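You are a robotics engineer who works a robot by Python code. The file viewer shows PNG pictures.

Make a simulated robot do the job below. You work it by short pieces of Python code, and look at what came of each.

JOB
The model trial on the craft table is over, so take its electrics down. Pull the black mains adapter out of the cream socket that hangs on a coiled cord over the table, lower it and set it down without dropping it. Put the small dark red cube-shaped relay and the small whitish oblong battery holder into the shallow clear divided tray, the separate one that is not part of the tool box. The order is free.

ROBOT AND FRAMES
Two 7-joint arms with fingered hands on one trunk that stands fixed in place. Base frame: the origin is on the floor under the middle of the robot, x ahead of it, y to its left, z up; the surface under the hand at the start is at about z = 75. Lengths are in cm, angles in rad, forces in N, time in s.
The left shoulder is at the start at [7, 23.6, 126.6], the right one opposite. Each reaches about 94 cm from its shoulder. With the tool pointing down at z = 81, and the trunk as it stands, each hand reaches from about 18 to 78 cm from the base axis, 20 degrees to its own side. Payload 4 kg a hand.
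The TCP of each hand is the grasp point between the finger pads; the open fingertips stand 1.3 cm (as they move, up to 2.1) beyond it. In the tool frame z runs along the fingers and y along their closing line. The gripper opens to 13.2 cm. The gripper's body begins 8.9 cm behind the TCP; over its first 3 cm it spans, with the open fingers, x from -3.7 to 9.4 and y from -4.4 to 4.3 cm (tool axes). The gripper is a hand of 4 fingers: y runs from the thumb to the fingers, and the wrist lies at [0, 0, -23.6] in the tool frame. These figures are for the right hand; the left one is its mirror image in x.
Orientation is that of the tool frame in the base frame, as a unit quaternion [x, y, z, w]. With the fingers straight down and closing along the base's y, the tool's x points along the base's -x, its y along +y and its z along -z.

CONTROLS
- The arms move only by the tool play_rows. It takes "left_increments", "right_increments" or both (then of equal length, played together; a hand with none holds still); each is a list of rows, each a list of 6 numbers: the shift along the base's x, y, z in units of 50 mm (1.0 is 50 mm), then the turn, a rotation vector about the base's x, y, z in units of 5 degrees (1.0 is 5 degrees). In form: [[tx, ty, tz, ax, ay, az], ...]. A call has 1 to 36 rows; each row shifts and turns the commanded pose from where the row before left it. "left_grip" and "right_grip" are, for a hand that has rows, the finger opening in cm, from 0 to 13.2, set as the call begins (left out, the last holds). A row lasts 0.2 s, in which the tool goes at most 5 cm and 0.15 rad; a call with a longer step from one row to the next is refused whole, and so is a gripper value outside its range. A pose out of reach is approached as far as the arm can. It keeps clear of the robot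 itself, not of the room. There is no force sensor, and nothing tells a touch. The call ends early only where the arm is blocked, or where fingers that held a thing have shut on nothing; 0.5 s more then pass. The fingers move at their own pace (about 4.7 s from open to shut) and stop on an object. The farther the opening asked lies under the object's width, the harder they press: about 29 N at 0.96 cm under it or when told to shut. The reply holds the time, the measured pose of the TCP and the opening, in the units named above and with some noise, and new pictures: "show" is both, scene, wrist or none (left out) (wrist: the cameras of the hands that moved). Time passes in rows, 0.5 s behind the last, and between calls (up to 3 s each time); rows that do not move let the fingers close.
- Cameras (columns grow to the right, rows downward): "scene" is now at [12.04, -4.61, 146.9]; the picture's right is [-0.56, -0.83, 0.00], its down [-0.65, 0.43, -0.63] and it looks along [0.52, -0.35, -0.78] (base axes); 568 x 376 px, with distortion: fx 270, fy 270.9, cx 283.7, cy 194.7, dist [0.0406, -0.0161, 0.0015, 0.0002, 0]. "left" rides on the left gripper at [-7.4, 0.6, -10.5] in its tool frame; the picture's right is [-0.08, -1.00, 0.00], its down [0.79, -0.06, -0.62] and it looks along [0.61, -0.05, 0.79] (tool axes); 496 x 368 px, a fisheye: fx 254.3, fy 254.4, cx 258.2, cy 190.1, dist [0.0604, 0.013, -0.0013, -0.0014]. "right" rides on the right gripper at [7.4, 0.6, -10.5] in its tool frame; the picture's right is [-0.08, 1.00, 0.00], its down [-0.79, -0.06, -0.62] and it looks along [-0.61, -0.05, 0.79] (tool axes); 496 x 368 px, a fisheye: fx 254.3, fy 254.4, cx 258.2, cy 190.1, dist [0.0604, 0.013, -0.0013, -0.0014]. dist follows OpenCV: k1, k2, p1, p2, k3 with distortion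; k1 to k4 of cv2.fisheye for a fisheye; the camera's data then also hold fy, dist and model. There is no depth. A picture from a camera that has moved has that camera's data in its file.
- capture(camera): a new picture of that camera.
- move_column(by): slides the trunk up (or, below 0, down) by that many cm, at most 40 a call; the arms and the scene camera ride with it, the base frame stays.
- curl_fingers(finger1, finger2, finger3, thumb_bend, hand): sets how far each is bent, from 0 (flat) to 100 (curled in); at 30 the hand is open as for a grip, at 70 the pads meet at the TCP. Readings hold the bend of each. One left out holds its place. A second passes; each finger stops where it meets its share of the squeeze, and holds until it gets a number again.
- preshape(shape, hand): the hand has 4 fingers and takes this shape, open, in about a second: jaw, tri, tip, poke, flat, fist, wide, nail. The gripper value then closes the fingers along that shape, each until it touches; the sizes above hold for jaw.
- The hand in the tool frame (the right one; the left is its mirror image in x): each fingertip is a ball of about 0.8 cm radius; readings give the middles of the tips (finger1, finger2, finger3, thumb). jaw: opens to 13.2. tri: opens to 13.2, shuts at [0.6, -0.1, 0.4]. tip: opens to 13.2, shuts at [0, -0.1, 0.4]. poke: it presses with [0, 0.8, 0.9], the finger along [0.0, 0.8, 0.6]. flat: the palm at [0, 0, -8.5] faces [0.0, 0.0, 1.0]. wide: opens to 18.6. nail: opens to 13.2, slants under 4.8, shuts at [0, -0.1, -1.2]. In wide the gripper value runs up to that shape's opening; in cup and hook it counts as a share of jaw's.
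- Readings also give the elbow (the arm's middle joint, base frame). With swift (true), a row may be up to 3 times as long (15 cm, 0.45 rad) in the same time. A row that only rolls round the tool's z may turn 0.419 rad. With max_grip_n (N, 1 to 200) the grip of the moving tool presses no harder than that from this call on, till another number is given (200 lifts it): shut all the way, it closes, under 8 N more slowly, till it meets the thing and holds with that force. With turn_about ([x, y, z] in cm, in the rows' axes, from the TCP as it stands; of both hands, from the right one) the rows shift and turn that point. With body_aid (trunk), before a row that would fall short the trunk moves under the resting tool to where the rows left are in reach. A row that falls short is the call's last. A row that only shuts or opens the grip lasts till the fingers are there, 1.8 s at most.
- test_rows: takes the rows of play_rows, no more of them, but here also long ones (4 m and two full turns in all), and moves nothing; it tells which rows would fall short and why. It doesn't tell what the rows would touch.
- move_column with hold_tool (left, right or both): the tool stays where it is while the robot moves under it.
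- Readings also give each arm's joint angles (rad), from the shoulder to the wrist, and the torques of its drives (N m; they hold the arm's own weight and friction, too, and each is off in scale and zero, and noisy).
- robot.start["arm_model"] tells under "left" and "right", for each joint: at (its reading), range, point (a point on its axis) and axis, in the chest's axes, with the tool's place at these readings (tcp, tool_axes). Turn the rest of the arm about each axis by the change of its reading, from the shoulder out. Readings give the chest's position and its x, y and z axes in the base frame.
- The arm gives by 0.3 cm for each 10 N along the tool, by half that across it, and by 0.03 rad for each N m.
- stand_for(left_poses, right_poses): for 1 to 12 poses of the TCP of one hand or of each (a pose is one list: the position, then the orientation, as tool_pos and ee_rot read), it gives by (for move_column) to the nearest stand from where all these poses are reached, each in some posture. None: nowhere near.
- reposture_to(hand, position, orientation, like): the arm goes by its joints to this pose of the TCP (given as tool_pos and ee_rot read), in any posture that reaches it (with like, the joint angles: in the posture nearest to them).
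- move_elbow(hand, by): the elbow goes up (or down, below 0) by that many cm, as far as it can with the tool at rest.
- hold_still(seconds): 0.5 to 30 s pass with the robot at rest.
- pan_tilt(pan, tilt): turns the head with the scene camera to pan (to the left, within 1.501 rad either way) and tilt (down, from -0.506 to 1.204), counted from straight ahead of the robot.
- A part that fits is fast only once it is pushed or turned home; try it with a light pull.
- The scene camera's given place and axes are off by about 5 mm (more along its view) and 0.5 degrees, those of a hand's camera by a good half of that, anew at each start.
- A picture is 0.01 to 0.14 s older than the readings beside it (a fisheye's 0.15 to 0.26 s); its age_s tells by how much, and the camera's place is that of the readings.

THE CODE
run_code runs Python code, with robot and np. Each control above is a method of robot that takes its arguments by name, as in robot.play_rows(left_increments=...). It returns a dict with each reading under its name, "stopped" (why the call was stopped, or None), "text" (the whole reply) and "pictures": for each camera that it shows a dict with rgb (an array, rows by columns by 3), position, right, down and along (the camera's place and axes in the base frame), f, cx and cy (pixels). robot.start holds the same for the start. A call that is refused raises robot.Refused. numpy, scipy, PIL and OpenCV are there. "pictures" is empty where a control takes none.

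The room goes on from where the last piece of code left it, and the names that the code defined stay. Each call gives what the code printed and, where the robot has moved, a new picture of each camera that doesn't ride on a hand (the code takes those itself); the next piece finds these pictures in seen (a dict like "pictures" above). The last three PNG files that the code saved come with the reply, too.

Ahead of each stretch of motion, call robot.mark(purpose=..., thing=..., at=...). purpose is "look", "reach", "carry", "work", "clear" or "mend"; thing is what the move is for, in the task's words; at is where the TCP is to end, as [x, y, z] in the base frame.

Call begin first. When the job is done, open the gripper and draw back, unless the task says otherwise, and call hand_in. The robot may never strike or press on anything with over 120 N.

Request:
begin()

```text
The code runs in /workdir/runs/start0.
t: 0.0
left_tool_pos: [56.06, 0.06, 121.86]
left_ee_rot: [-0.001, 1.0, 0.001, -0.001]
left_finger_gap: 13.18
left_shape: jaw
left_bend: [30.0, 30.0, 30.0, 30.0]
left_fingertips: [[-2.28, 7.46, 0.5], [0.05, 7.39, 0.51], [2.26, 7.38, 0.47], [-0.01, -7.53, 0.41]]
left_joint angles: [2.377, -0.047, -2.119, 1.196, -1.401, 0.949, -2.051]
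left_joint torques: [21.38, 5.48, 3.23, -5.48, 0.06, 0.14, 0.3]
left_elbow: [32.09, 19.25, 150.36]
right_tool_pos: [50.01, -44.94, 118.49]
right_ee_rot: [0.0, 1.0, 0.0, 0.0]
right_finger_gap: 13.18
right_shape: jaw
right_bend: [30.0, 30.0, 30.0, 30.0]
right_fingertips: [[2.31, 7.34, 0.51], [0.05, 7.44, 0.55], [-2.28, 7.41, 0.51], [-0.03, -7.48, 0.38]]
right_joint angles: [-0.389, 2.405, 0.377, 1.602, -1.367, 0.747, 0.44]
right_joint torques: [13.86, 12.22, 6.45, -6.26, -0.03, 0.1, -0.15]
right_elbow: [19.32, -45.97, 150.11]
trunk travel left (down, up): [-74.6, 19.4]
chest position: [0.41, -0.06, 126.7]
chest axes: [[1.0, 0.0002, -0.0034], [-0.0002, 1.0, 0.0017], [0.0034, -0.0017, 1.0]]
head pan, tilt: [-0.59, 0.885]
at 0 s; pictures: scene
```

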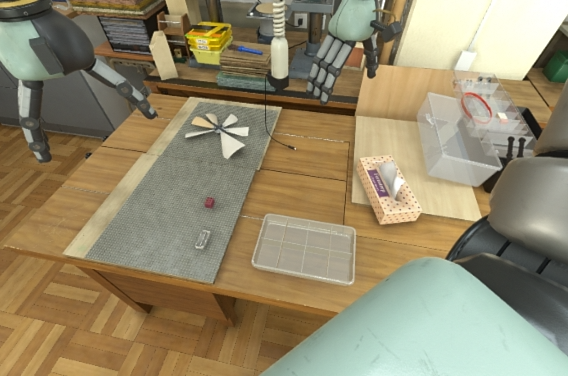

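```python
from PIL import Image
import cv2, json
print(robot.start.keys())
print(robot.start['arm_model'])
def save(p,name,s=2):
    im=Image.fromarray(p['rgb']); im=im.resize((im.width*s,im.height*s),Image.LANCZOS); im.save(name)
P={}
for c in ['scene','left','right']:
    r=robot.capture(camera=c)
    p=r['pictures'][c]; P[c]=p
    print(c,{k:v for k,v in p.items() if k!='rgb'})
    save(p,c+'.png',3 if c=='scene' else 2)
```

```text
dict_keys(['stopped', 'text', 't', 'left_tool_pos', 'left_ee_rot', 'left_finger_gap', 'left_shape', 'left_bend', 'left_fingertips', 'left_joint angles', 'left_joint torques', 'left_elbow', 'right_tool_pos', 'right_ee_rot', 'right_finger_gap', 'right_shape', 'right_bend', 'right_fingertips', 'right_joint angles', 'right_joint torques', 'right_elbow', 'trunk travel left (down, up)', 'chest position', 'chest axes', 'head pan, tilt', 'pictures', 'arm_model'])
{'left': {'at': [2.37801, -0.0473, -2.11813, 1.19503, -1.40098, 0.94928, -2.05076], 'range': [[-1.15192, 2.96706], [-0.40143, 2.56563], [-2.56563, 2.56563], [0.03491, 2.51327], [-1.46608, 1.46608], [-2.00713, 2.00713], [-3.00197, 3.00197]], 'point': [[6.56, 16.44, 0.02], [6.56, 23.76, 0.01], [13.74, 23.28, 7.56], [31.57, 19.48, 23.95], [49.36, -2.39, 23.88], [55.04, 0.55, 19.34], [55.07, 0.54, 13.84]], 'axis': [[0.0, -1.0, 0.0017], [-0.7247, 0.0011, 0.6891], [-0.6883, 0.046, -0.724], [0.6358, 0.5188, -0.5715], [-0.5121, -0.2705, -0.8153], [-0.4618, 0.887, -0.0042], [-0.0054, 0.0019, 1.0]], 'slides': [False, False, False, False, False, False, False], 'tcp': [55.17, 0.5, -4.3], 'tool_axes': [[-1.0, 0.0, -0.0054], [0.0, 1.0, -0.0019], [0.0054, -0.0019, -1.0]]}, 'right': {'at': [-0.38938, 2.40471, 0.37629, 1.60186, -1.36747, 0.74735, 0.43982], 'range': [[-1.15192, 2.96706], [-0.40143, 2.56563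], [-2.56563, 2.56563], [0.03491, 2.51327], [-1.46608, 1.46608], [-2.00713, 2.00713], [-3.00197, 3.00197]], 'point': [[6.56, -16.02, 0.08], [6.56, -23.34, 0.09], [9.47, -30.33, 7.25], [19.24, -45.79, 23.58], [46.7, -39.67, 21.72], [49.01, -44.51, 15.98], [49.04, -44.52, 10.48]], 'axis': [[0.0, -1.0, 0.0017], [-0.9265, 0.0006, 0.3764], [0.2787, -0.6709, 0.6872], [-0.1052, 0.6899, 0.7162], [0.3082, -0.6621, 0.6831], [0.9048, 0.4259, 0.0046], [0.0061, -0.0023, -1.0]], 'slides': [False, False, False, False, False, False, False], 'tcp': [49.15, -44.57, -7.65], 'tool_axes': [[-1.0, -0.0002, -0.0061], [-0.0002, 1.0, -0.0023], [0.0061, -0.0023, -1.0]]}}
scene {'position': array([ 12.04,  -4.61, 146.9 ]), 'right': array([-5.558e-01, -8.313e-01,  5.000e-04]), 'down': array([-0.645 ,  0.4309, -0.6311]), 'along': array([ 0.5244, -0.3511, -0.7757]), 'f': 270.0, 'cx': 283.7, 'cy': 194.7, 'fy': 270.9, 'dist': array([ 0.0406, -0.0161,  0.0015,  0.0002,  0.    ]), 'model': 'radial', 'age_s': 0.045}
left {'position': array([ 63.49,   0.69, 132.41]), 'right': array([ 0.0768, -0.9971, -0.001 ]), 'down': array([-0.7835, -0.061 ,  0.6184]), 'along': array([-0.6166, -0.0467, -0.7858]), 'f': 254.3, 'cx': 258.2, 'cy': 190.1, 'fy': 254.4, 'dist': array([ 0.0604,  0.013 , -0.0013, -0.0014]), 'model': 'fisheye', 'age_s': 0.185}
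right {'position': array([ 42.64, -44.35, 129.05]), 'right': array([7.880e-02, 9.969e-01, 1.000e-04]), 'down': array([ 0.7841, -0.062 ,  0.6175]), 'along': array([ 0.6156, -0.0486, -0.7865]), 'f': 254.3, 'cx': 258.2, 'cy': 190.1, 'fy': 254.4, 'dist': array([ 0.0604,  0.013 , -0.0013, -0.0014]), 'model': 'fisheye', 'age_s': 0.213}
at 0 s; pictures: scene.png, left.png, right.png
```

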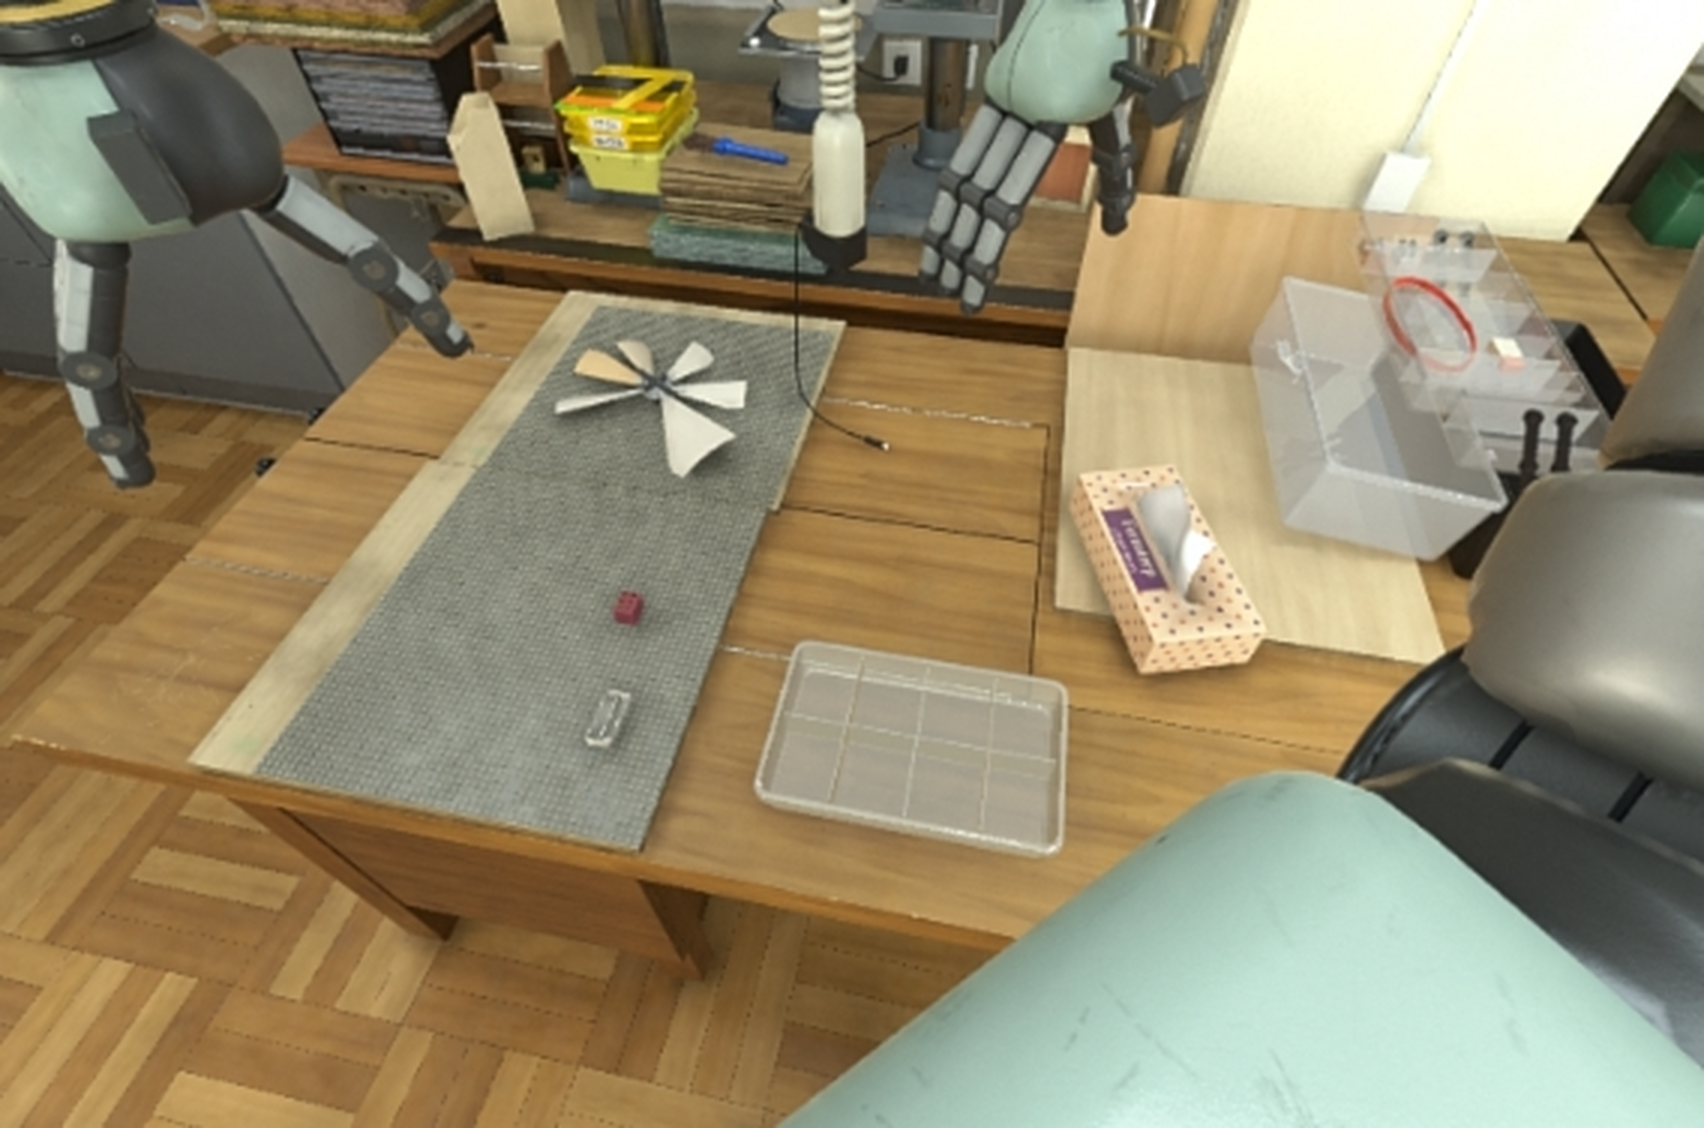

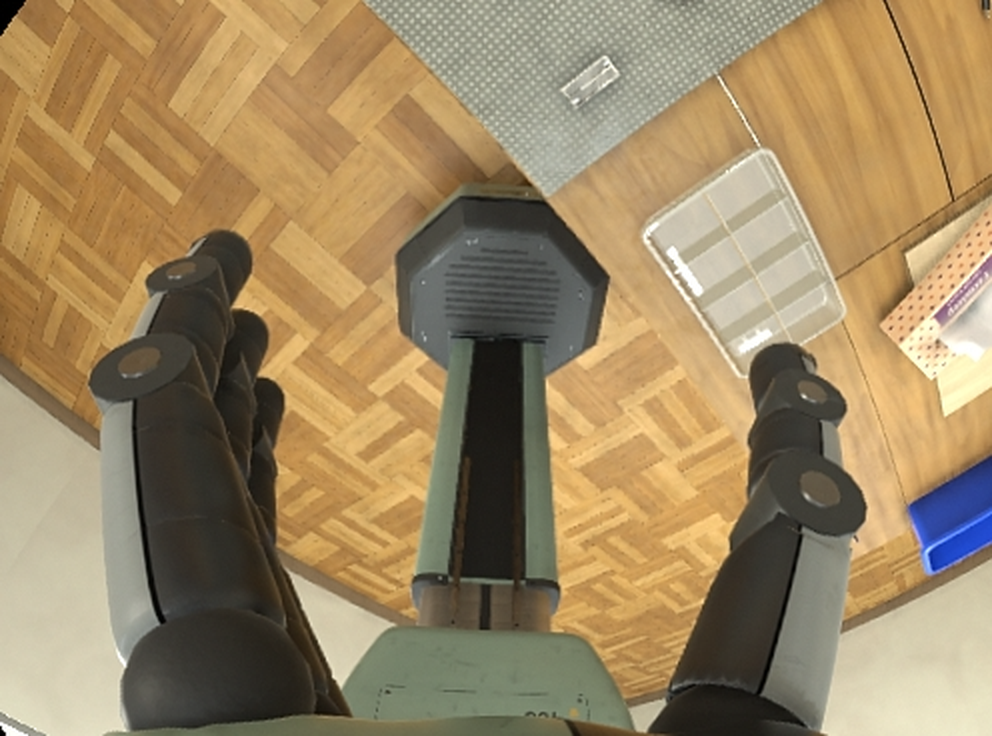

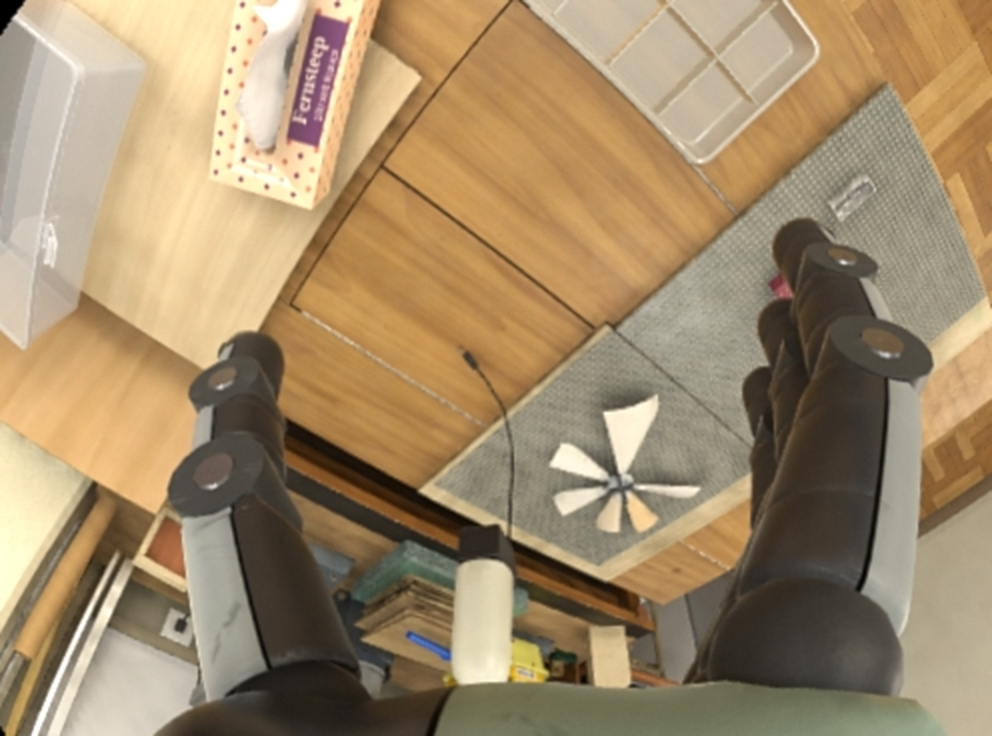

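```python
from scipy.spatial.transform import Rotation as R
def Kd(p):
    K=np.array([[p['f'],0,p['cx']],[0,p['fy'],p['cy']],[0,0,1.]]); return K,np.array(p['dist'],float)
def ray(p,u,v):
    K,d=Kd(p); pt=np.array([[[u,v]]],float)
    if p['model']=='fisheye': n=cv2.fisheye.undistortPoints(pt,K,d.reshape(4,1))[0,0]
    else: n=cv2.undistortPoints(pt,K,d)[0,0]
    r=n[0]*np.array(p['right'])+n[1]*np.array(p['down'])+np.array(p['along'])
    return np.array(p['position'],float), r/np.linalg.norm(r)
def onz(p,u,v,z):
    o,r=ray(p,u,v); return o+r*(z-o[2])/r[2]
def proj(p,X):
    X=np.atleast_2d(np.array(X,float))-p['position']
    C=np.stack([X@p['right'],X@p['down'],X@p['along']],1)
    K,d=Kd(p)
    if p['model']=='fisheye':
        r=np.hypot(C[:,0],C[:,1]); th=np.arctan2(r,C[:,2])
        td=th*(1+d[0]*th**2+d[1]*th**4+d[2]*th**6+d[3]*th**8)
        s=td/np.maximum(r,1e-9)
        return np.stack([K[0,0]*s*C[:,0]+K[0,2],K[1,1]*s*C[:,1]+K[1,2]],1)
    return cv2.projectPoints(C.reshape(-1,1,3),np.zeros(3),np.zeros(3),K,d)[0].reshape(-1,2)
def tri(*obs):
    A=np.zeros((3,3));b=np.zeros(3);rs=[]
    for p,u,v in obs:
        o,r=ray(p,u,v);M=np.eye(3)-np.outer(r,r);A+=M;b+=M@o;rs.append((o,M))
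    X=np.linalg.solve(A,b); return X,[round(float(np.linalg.norm(M@(X-o))),2) for o,M in rs]
def crop(p,u0,v0,u1,v1,name,s=None,grid=10,pts=None):
    from PIL import ImageDraw
    if s is None: s=max(1,int(1000/max(u1-u0,v1-v0)))
    im=Image.fromarray(p['rgb']).crop((u0,v0,u1,v1)); im=im.resize((im.width*s,im.height*s),Image.BICUBIC)
    d=ImageDraw.Draw(im)
    for u in range((u0//grid+1)*grid,u1,grid):
        x=(u-u0+.5)*s; d.line([(x,0),(x,8)],fill=(0,255,255)); d.text((x+2,8),str(u),fill=(0,255,255))
    for v in range((v0//grid+1)*grid,v1,grid):
        y=(v-v0+.5)*s; d.line([(0,y),(8,y)],fill=(0,255,255)); d.text((10,y-4),str(v),fill=(0,255,255))
    if pts is not None:
        for u,v in proj(p,pts):
            x=(u-u0+.5)*s;y=(v-v0+.5)*s; d.ellipse([x-2,y-2,x+2,y+2],fill=(0,255,0))
    im.save(name); print(name,'scale',s,'origin',u0,v0)
np.set_printoptions(precision=2,suppress=True)
crop(P['scene'],240,0,330,110,'a.png',10)
crop(P['right'],195,245,295,355,'b.png',10)
crop(P['scene'],180,185,240,260,'c.png',14)
```

```text
a.png scale 10 origin 240 0
b.png scale 10 origin 195 245
c.png scale 14 origin 180 185
at 0 s; pictures: a.png, b.png, c.png
```

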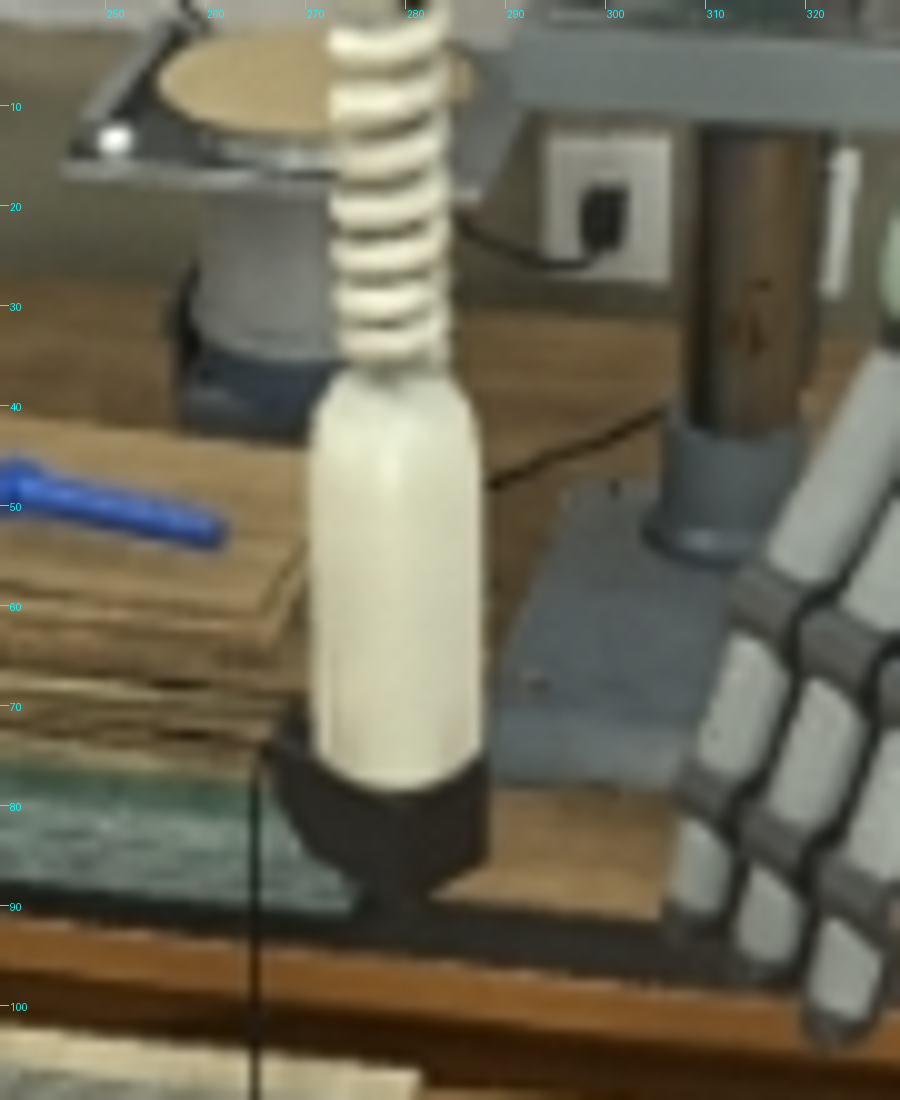

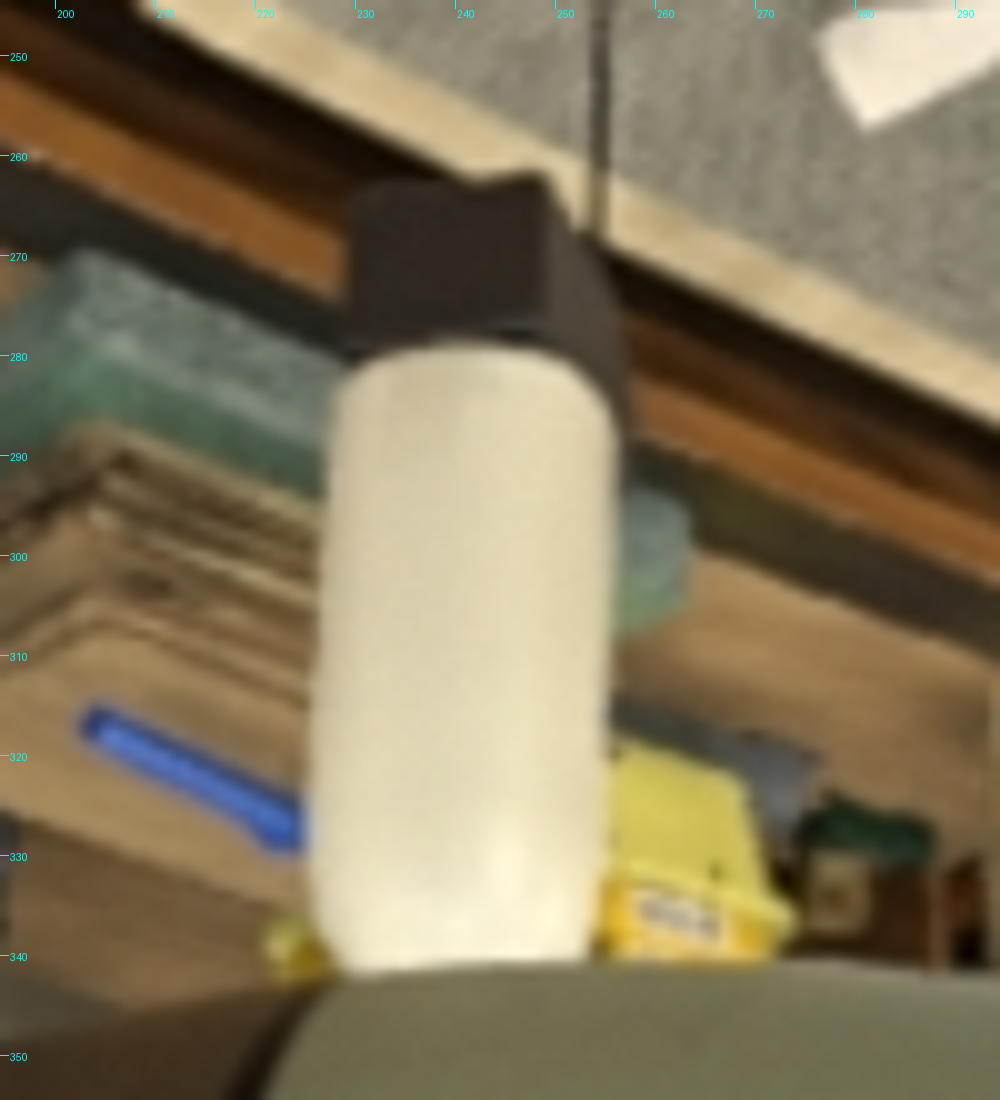

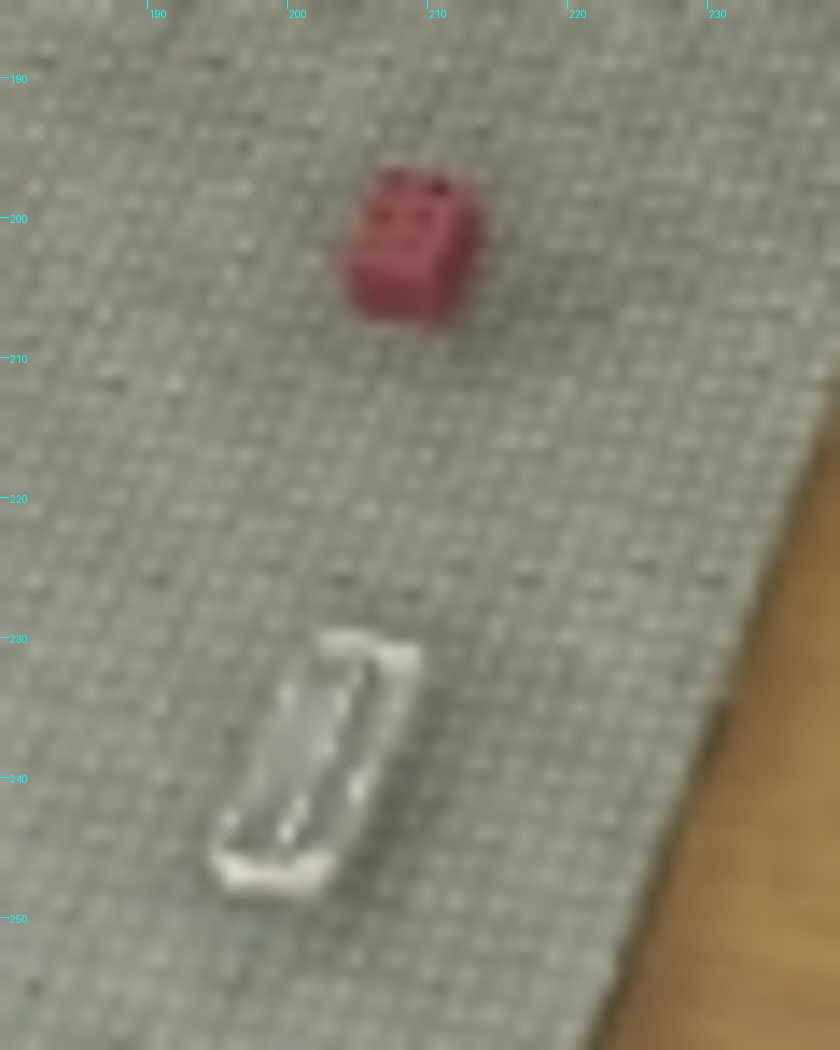

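```python
S,L,Rr=P['scene'],P['left'],P['right']
print('socket bottom centre',tri((S,279.3,73),(Rr,242,286)))
print('plug end',tri((S,294.5,148.3),(Rr,232,175)))
print('holder',tri((S,202,239),(Rr,426,98.5),(L,295,41)))
print('mat corner',tri((S,213.5,283),(Rr,444,41),(L,273.5,98)))
print('mat corner far',tri((S,281.5,107),(Rr,209,245)))
print('relay',onz(S,208.5,200.3,77.5),onz(S,209,202,76.5))
for n,(u,v) in dict(a=(266,213),b=(356,226),c=(353,286),d=(250,266)).items(): print(n,onz(S,u,v,78))
crop(L,310,60,435,200,'a.png',8)
crop(S,240,200,370,300,'b.png',8)
crop(Rr,250,0,450,160,'c.png',6)
```

```text
socket bottom centre (array([ 83.42, -50.55, 104.44]), [0.38, 0.38])
plug end (array([ 79.25, -54.33,  74.4 ]), [0.55, 0.55])
holder (array([59.21, -7.06, 76.96]), [0.36, 0.47, 0.14])
mat corner (array([45.89, -4.18, 75.65]), [0.47, 0.5, 0.11])
mat corner far (array([106.19, -65.95,  74.72]), [0.69, 0.69])
relay [ 70.6  -14.41  77.5 ] [ 70.69 -14.4   76.5 ]
a [ 55.59 -27.14  78.  ]
b [ 36.57 -47.12  78.  ]
c [ 23.73 -33.86  78.  ]
d [ 43.12 -14.48  78.  ]
a.png scale 8 origin 310 60
b.png scale 8 origin 240 200
c.png scale 6 origin 250 0
at 0 s; pictures: a.png, b.png, c.png
```

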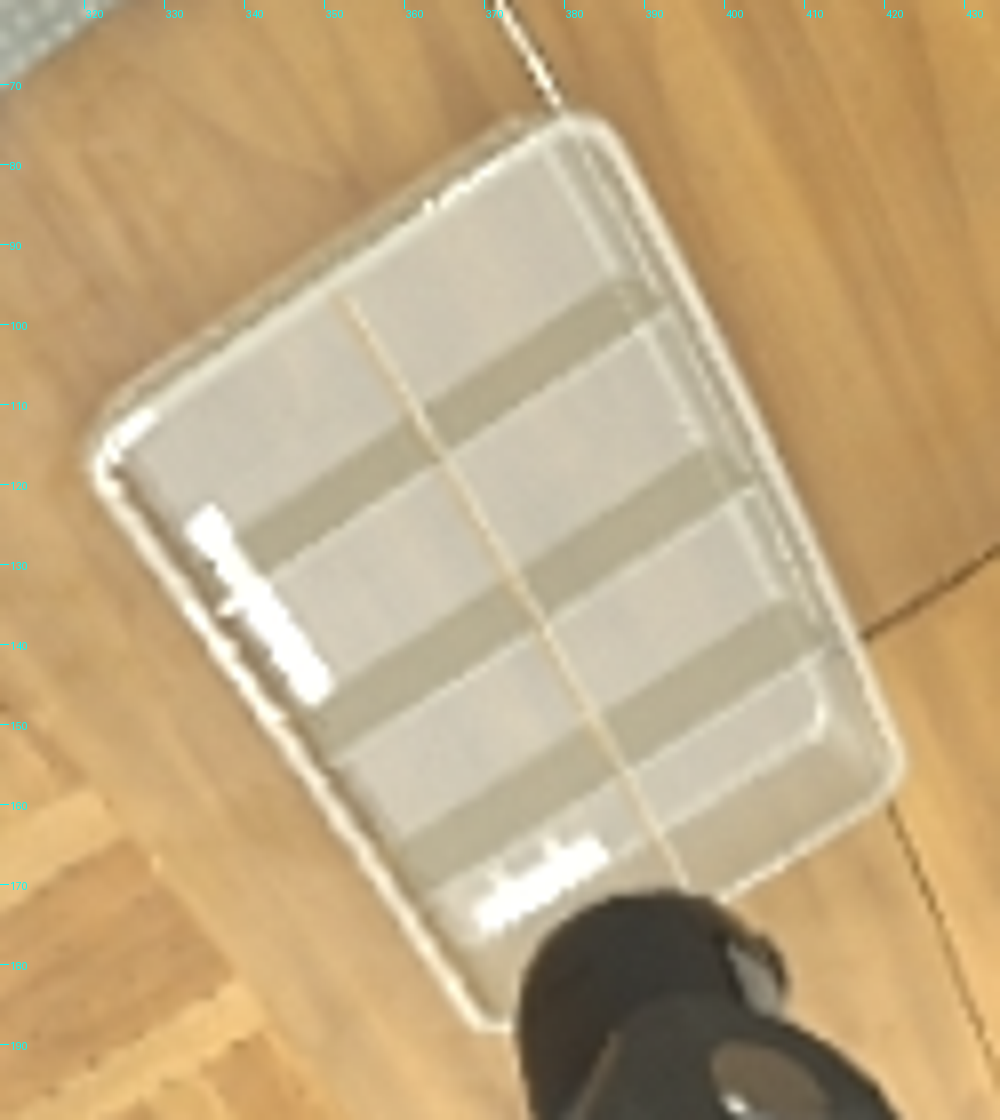

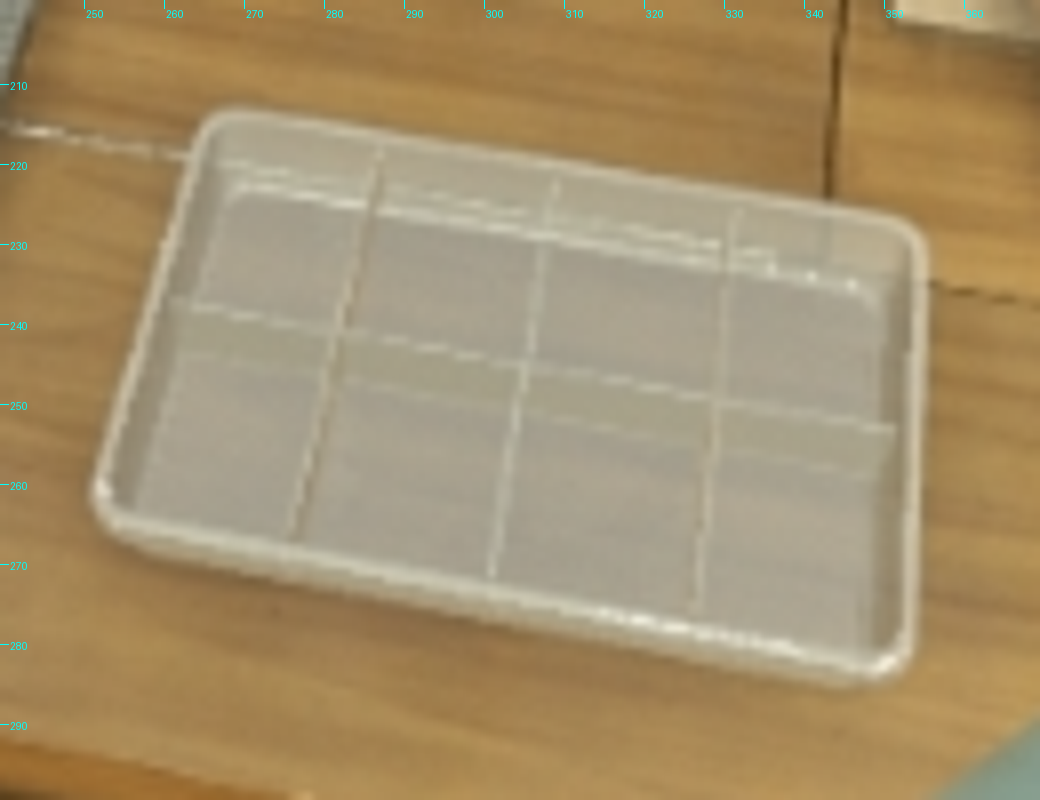

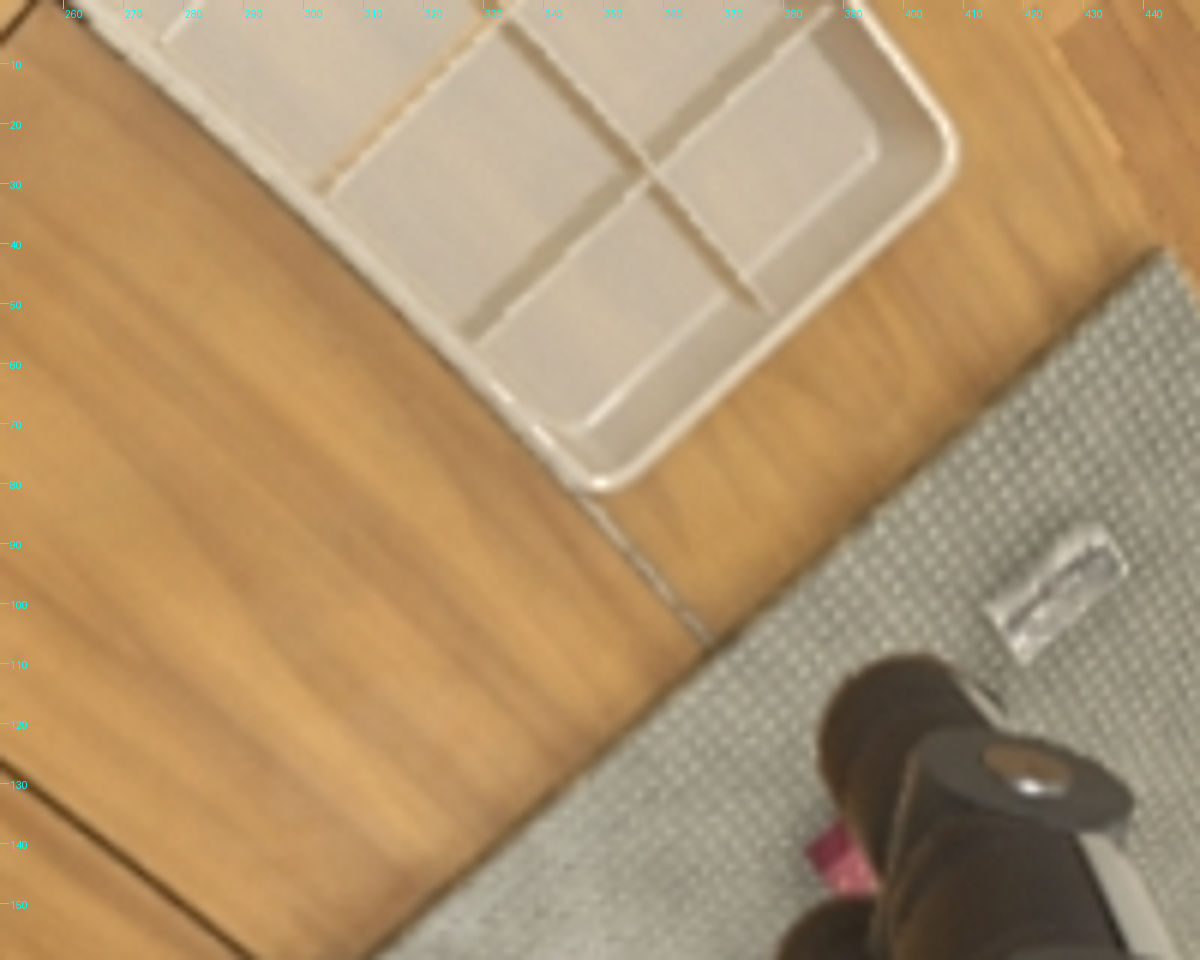

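```python
def cap(c,n=6):
    ps=[robot.capture(camera=c)['pictures'][c] for i in range(n)]
    p=dict(ps[-1]); p['rgb']=np.mean([q['rgb'].astype(float) for q in ps],0).round().astype(np.uint8)
    for k in ['position','right','down','along']: p[k]=np.mean([q[k] for q in ps],0)
    return p
S,L,Rr=cap('scene'),cap('left'),cap('right')
S0,L0,R0=S,L,Rr
def gam(p,g=0.5):
    q=dict(p); q['rgb']=(255*(p['rgb']/255.)**g).astype(np.uint8); return q
crop(gam(S),255,60,300,100,'a.png',22,5)
crop(gam(Rr),220,252,270,300,'b.png',20,5)
crop(L,270,15,320,65,'c.png',20,5)
```

```text
a.png scale 22 origin 255 60
b.png scale 20 origin 220 252
c.png scale 20 origin 270 15
at 0 s; pictures: a.png, b.png, c.png
```

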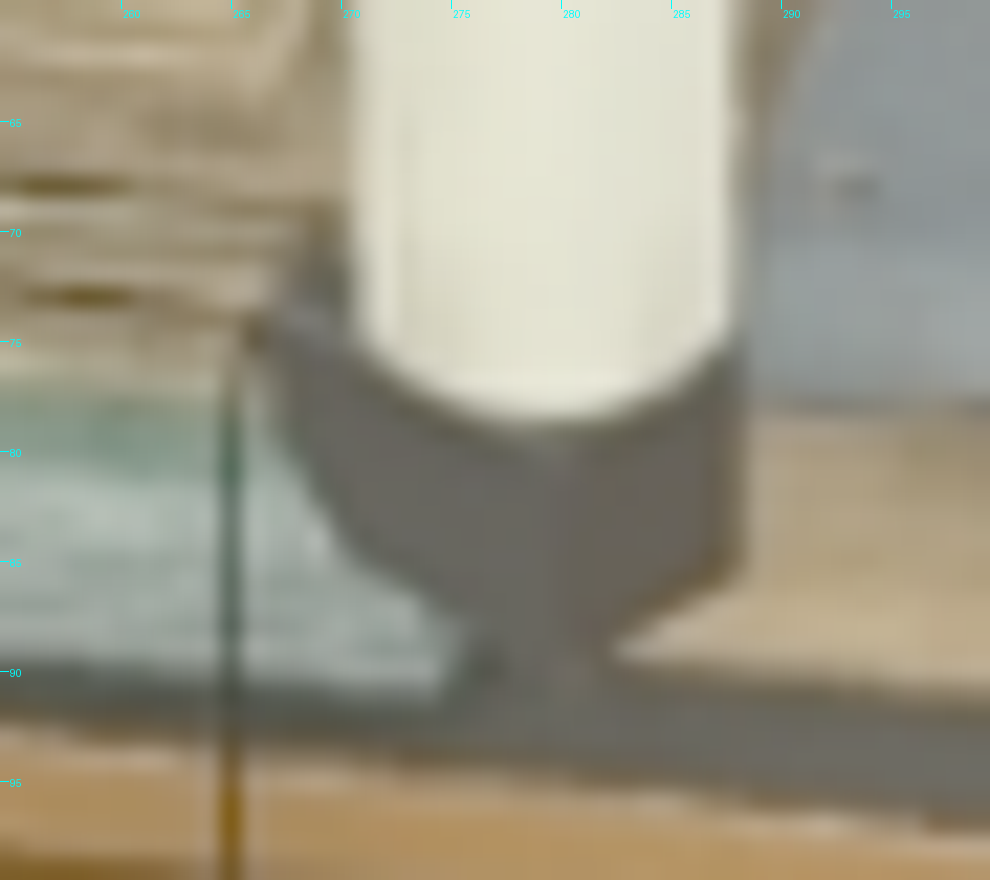

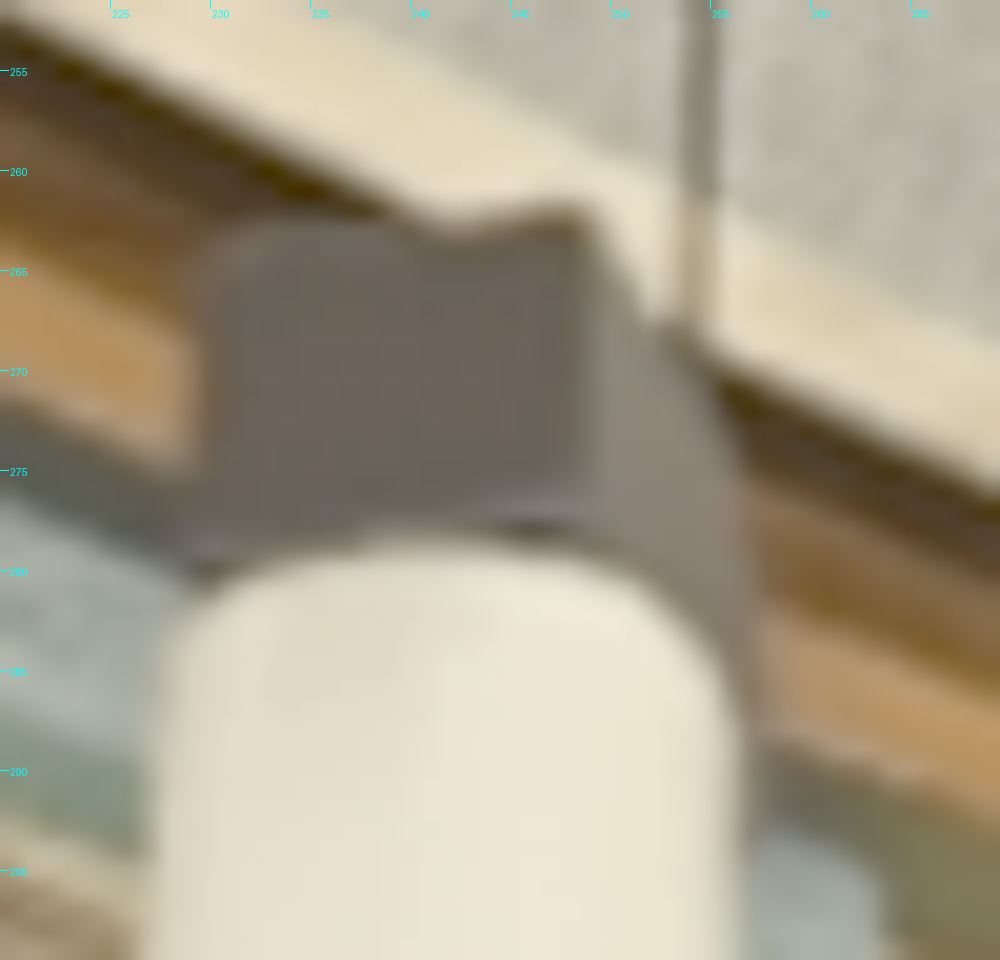

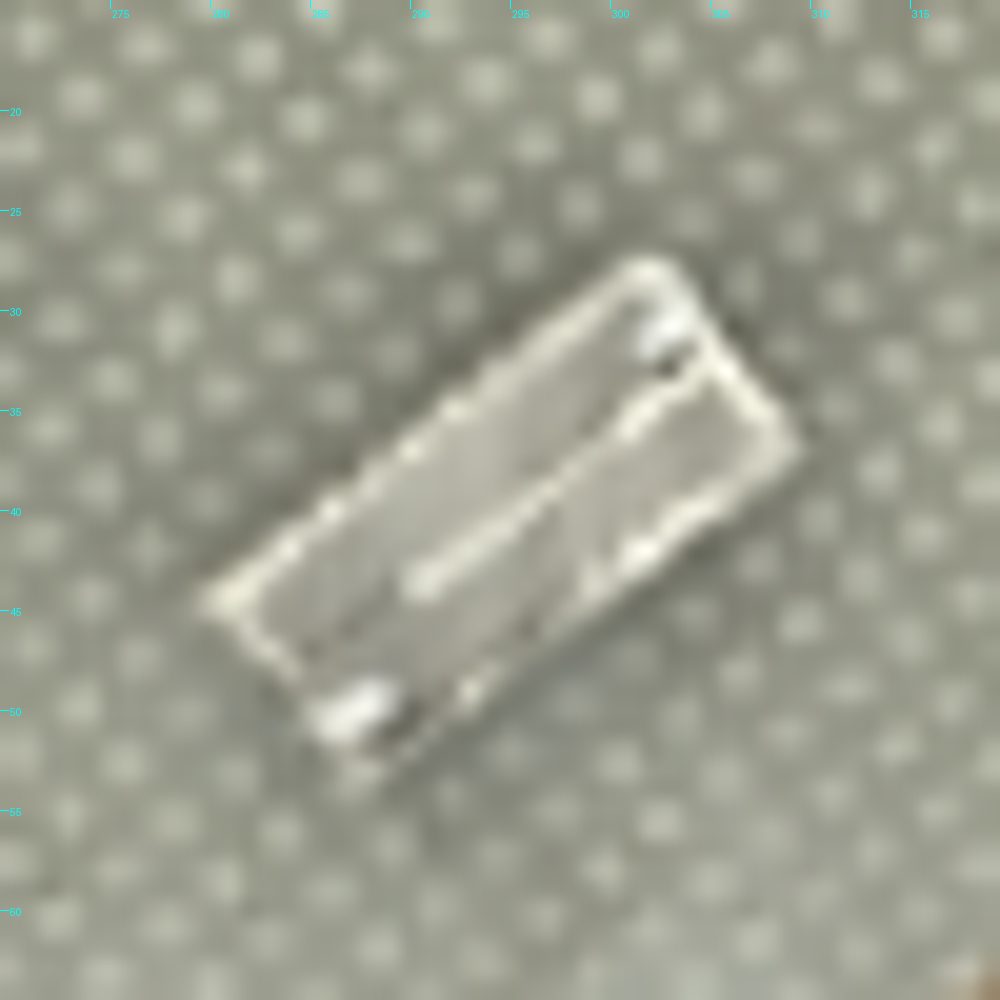

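```python
print('adapter near-left top',tri((S,279.7,79.3),(Rr,249,276.7)))
print('adapter near-left bottom',tri((S,279.7,90.3),(Rr,248.8,261.8)))
print('adapter near-right bottom',tri((S,288.2,85.6),(Rr,229.3,264.5)))
print('adapter near-right top',tri((S,288.3,75),(Rr,228.5,279)))
print('adapter far-left top',tri((S,266.7,73),(Rr,257.8,288)))
print('cord',tri((S,265,90),(Rr,254.4,265)))
H=np.array([onz(L,u,v,76.8) for u,v in [(279.5,44.5),(302,26.8),(309.8,37),(287.3,54.3)]]);print(H,H.mean(0))
for i in range(4):
    d=H[(i+1)%4]-H[i];print(np.linalg.norm(d),np.degrees(np.arctan2(d[1],d[0])))
print('tray divider crossings')
print(tri((S,281.3,240.8),(L,364.8,116.3),(Rr,358,29)))
print(tri((S,305,245),(L,376.7,137.3),(Rr,334,3)))
print(tri((S,329,249.3),(L,388.3,157)))
print('long divider end',tri((S,260.3,236.8),(L,351.5,95.8),(Rr,378,51.3)))
print('div1 far end',tri((S,286.7,217.5),(L,393,97.7),(Rr,328.5,57)))
print('rim corner far-left',tri((S,266,214.5),(L,382.5,74.8),(Rr,349.5,80)))
print('rim corner near-left',tri((S,252.5,263),(L,321.7,117.5),(Rr,408,24)))
print('floor corner',tri((S,268.8,223),(Rr,345,71)))
AM=robot.start['arm_model']
def fk(h,q,chest):
    m=AM[h];T=np.eye(4);pts=[]
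    for i in range(7):
        p=np.array(m['point'][i]);a=np.array(m['axis'][i]);a=a/np.linalg.norm(a)
        pts.append(T[:3,:3]@p+T[:3,3]+chest)
        Ri=R.from_rotvec(a*(q[i]-m['at'][i])).as_matrix();Ti=np.eye(4);Ti[:3,:3]=Ri;Ti[:3,3]=p-Ri@p;T=T@Ti
    return T[:3,:3]@np.array(m['tcp'])+T[:3,3]+chest, T[:3,:3]@np.array(m['tool_axes']).T, np.array(pts)
st=robot.start
for h in ['left','right']: print(fk(h,st[h+'_joint angles'],np.array(st['chest position']))[:2])
```

```text
adapter near-left top (array([ 80.94, -49.03, 103.98]), [0.44, 0.44])
adapter near-left bottom (array([ 81.54, -49.26, 100.09]), [0.59, 0.59])
adapter near-right bottom (array([ 82.16, -53.07, 100.19]), [0.54, 0.54])
adapter near-right top (array([ 81.68, -52.82, 103.92]), [0.4, 0.4])
adapter far-left top (array([ 86.71, -47.91, 103.45]), [0.05, 0.05])
cord (array([ 90.29, -48.97,  95.46]), [0.03, 0.03])
[[ 57.99  -4.05  76.8 ]
 [ 62.14  -8.18  76.8 ]
 [ 60.28 -10.06  76.8 ]
 [ 56.11  -5.89  76.8 ]] [59.13 -7.04 76.8 ]
5.856292726956999 -44.880066021305474
2.6424578762475597 -134.77287972237642
5.895197378701318 134.96188871752784
2.62641119078309 44.379529602401284
tray divider crossings
(array([ 44.99, -25.69,  78.17]), [0.25, 0.18, 0.39])
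(array([ 40.15, -30.5 ,  78.23]), [0.3, 0.26, 0.52])
(array([ 34.96, -35.36,  78.67]), [0.22, 0.22])
long divider end (array([ 49.32, -21.23,  78.25]), [0.16, 0.12, 0.24])
div1 far end (array([ 50.61, -31.43,  78.33]), [0.16, 0.14, 0.28])
rim corner far-left (array([ 55.25, -26.93,  78.36]), [0.34, 0.22, 0.32])
rim corner near-left (array([ 43.41, -15.32,  78.54]), [0.16, 0.13, 0.26])
floor corner (array([ 54.27, -26.87,  74.56]), [0.3, 0.3])
(array([ 55.58,   0.49, 122.32]), array([[-1., -0.,  0.],
       [-0.,  1., -0.],
       [-0., -0., -1.]]))
(array([ 49.59, -44.6 , 119.09]), array([[-1.  , -0.  ,  0.01],
       [-0.  ,  1.  , -0.  ],
       [-0.01, -0.  , -1.  ]]))
at 0 s; pictures: none, as the robot has not moved
```

```python
def pose(r,h): return np.array(r[h+'_tool_pos'],float),R.from_quat(r[h+'_ee_rot']).as_matrix()
def ball(p,c,rad=0.8,n=24):
    d=c-p['position'];D=np.linalg.norm(d);d/=D;a=np.cross(d,[0.3,0.5,0.8]);a/=np.linalg.norm(a);b=np.cross(d,a)
    return np.array([c+rad*(a*np.cos(t)+b*np.sin(t)) for t in np.linspace(0,2*np.pi,n,endpoint=False)])
def tips(r,h):
    t,M=pose(r,h);return np.array(r[h+'_fingertips'])@M.T+t
for h,p,n in [('right',R0,'a.png'),('left',L0,'b.png')]:
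    pts=np.vstack([ball(p,c) for c in tips(st,h)])
    crop(gam(p,.6),60,90,460,260,n,4,20,pts)
def ortho(p,z,x0,x1,y0,y1,name,s=10):
    from PIL import ImageDraw
    xs=np.arange(x1,x0,-1/s);ys=np.arange(y1,y0,-1/s)
    X,Y=np.meshgrid(xs,ys,indexing='ij');uv=proj(p,np.stack([X.ravel(),Y.ravel(),np.full(X.size,z)],1)).astype(np.float32).reshape(X.shape+(2,))
    im=Image.fromarray(cv2.remap(p['rgb'],uv[...,0],uv[...,1],cv2.INTER_CUBIC));d=ImageDraw.Draw(im)
    g=10 if x1-x0>40 else (2 if x1-x0>10 else 1)
    for x in range(int(np.ceil(x0/g))*g,int(x1)+1,g):
        for y in range(int(np.ceil(y0/g))*g,int(y1)+1,g):
            a,b=(y1-y)*s,(x1-x)*s;d.line([(a-3,b),(a+3,b)],fill=(0,255,255));d.line([(a,b-3),(a,b+3)],fill=(0,255,255))
            d.text((a+2,2),str(y),fill=(0,0,255))
        d.text((2,(x1-x)*s),str(x),fill=(0,0,255))
    im.save(name)
ortho(S0,75.2,15,120,-90,25,'c.png',9)
```

```text
a.png scale 4 origin 60 90
b.png scale 4 origin 60 90
at 0 s; pictures: a.png, b.png, c.png
```

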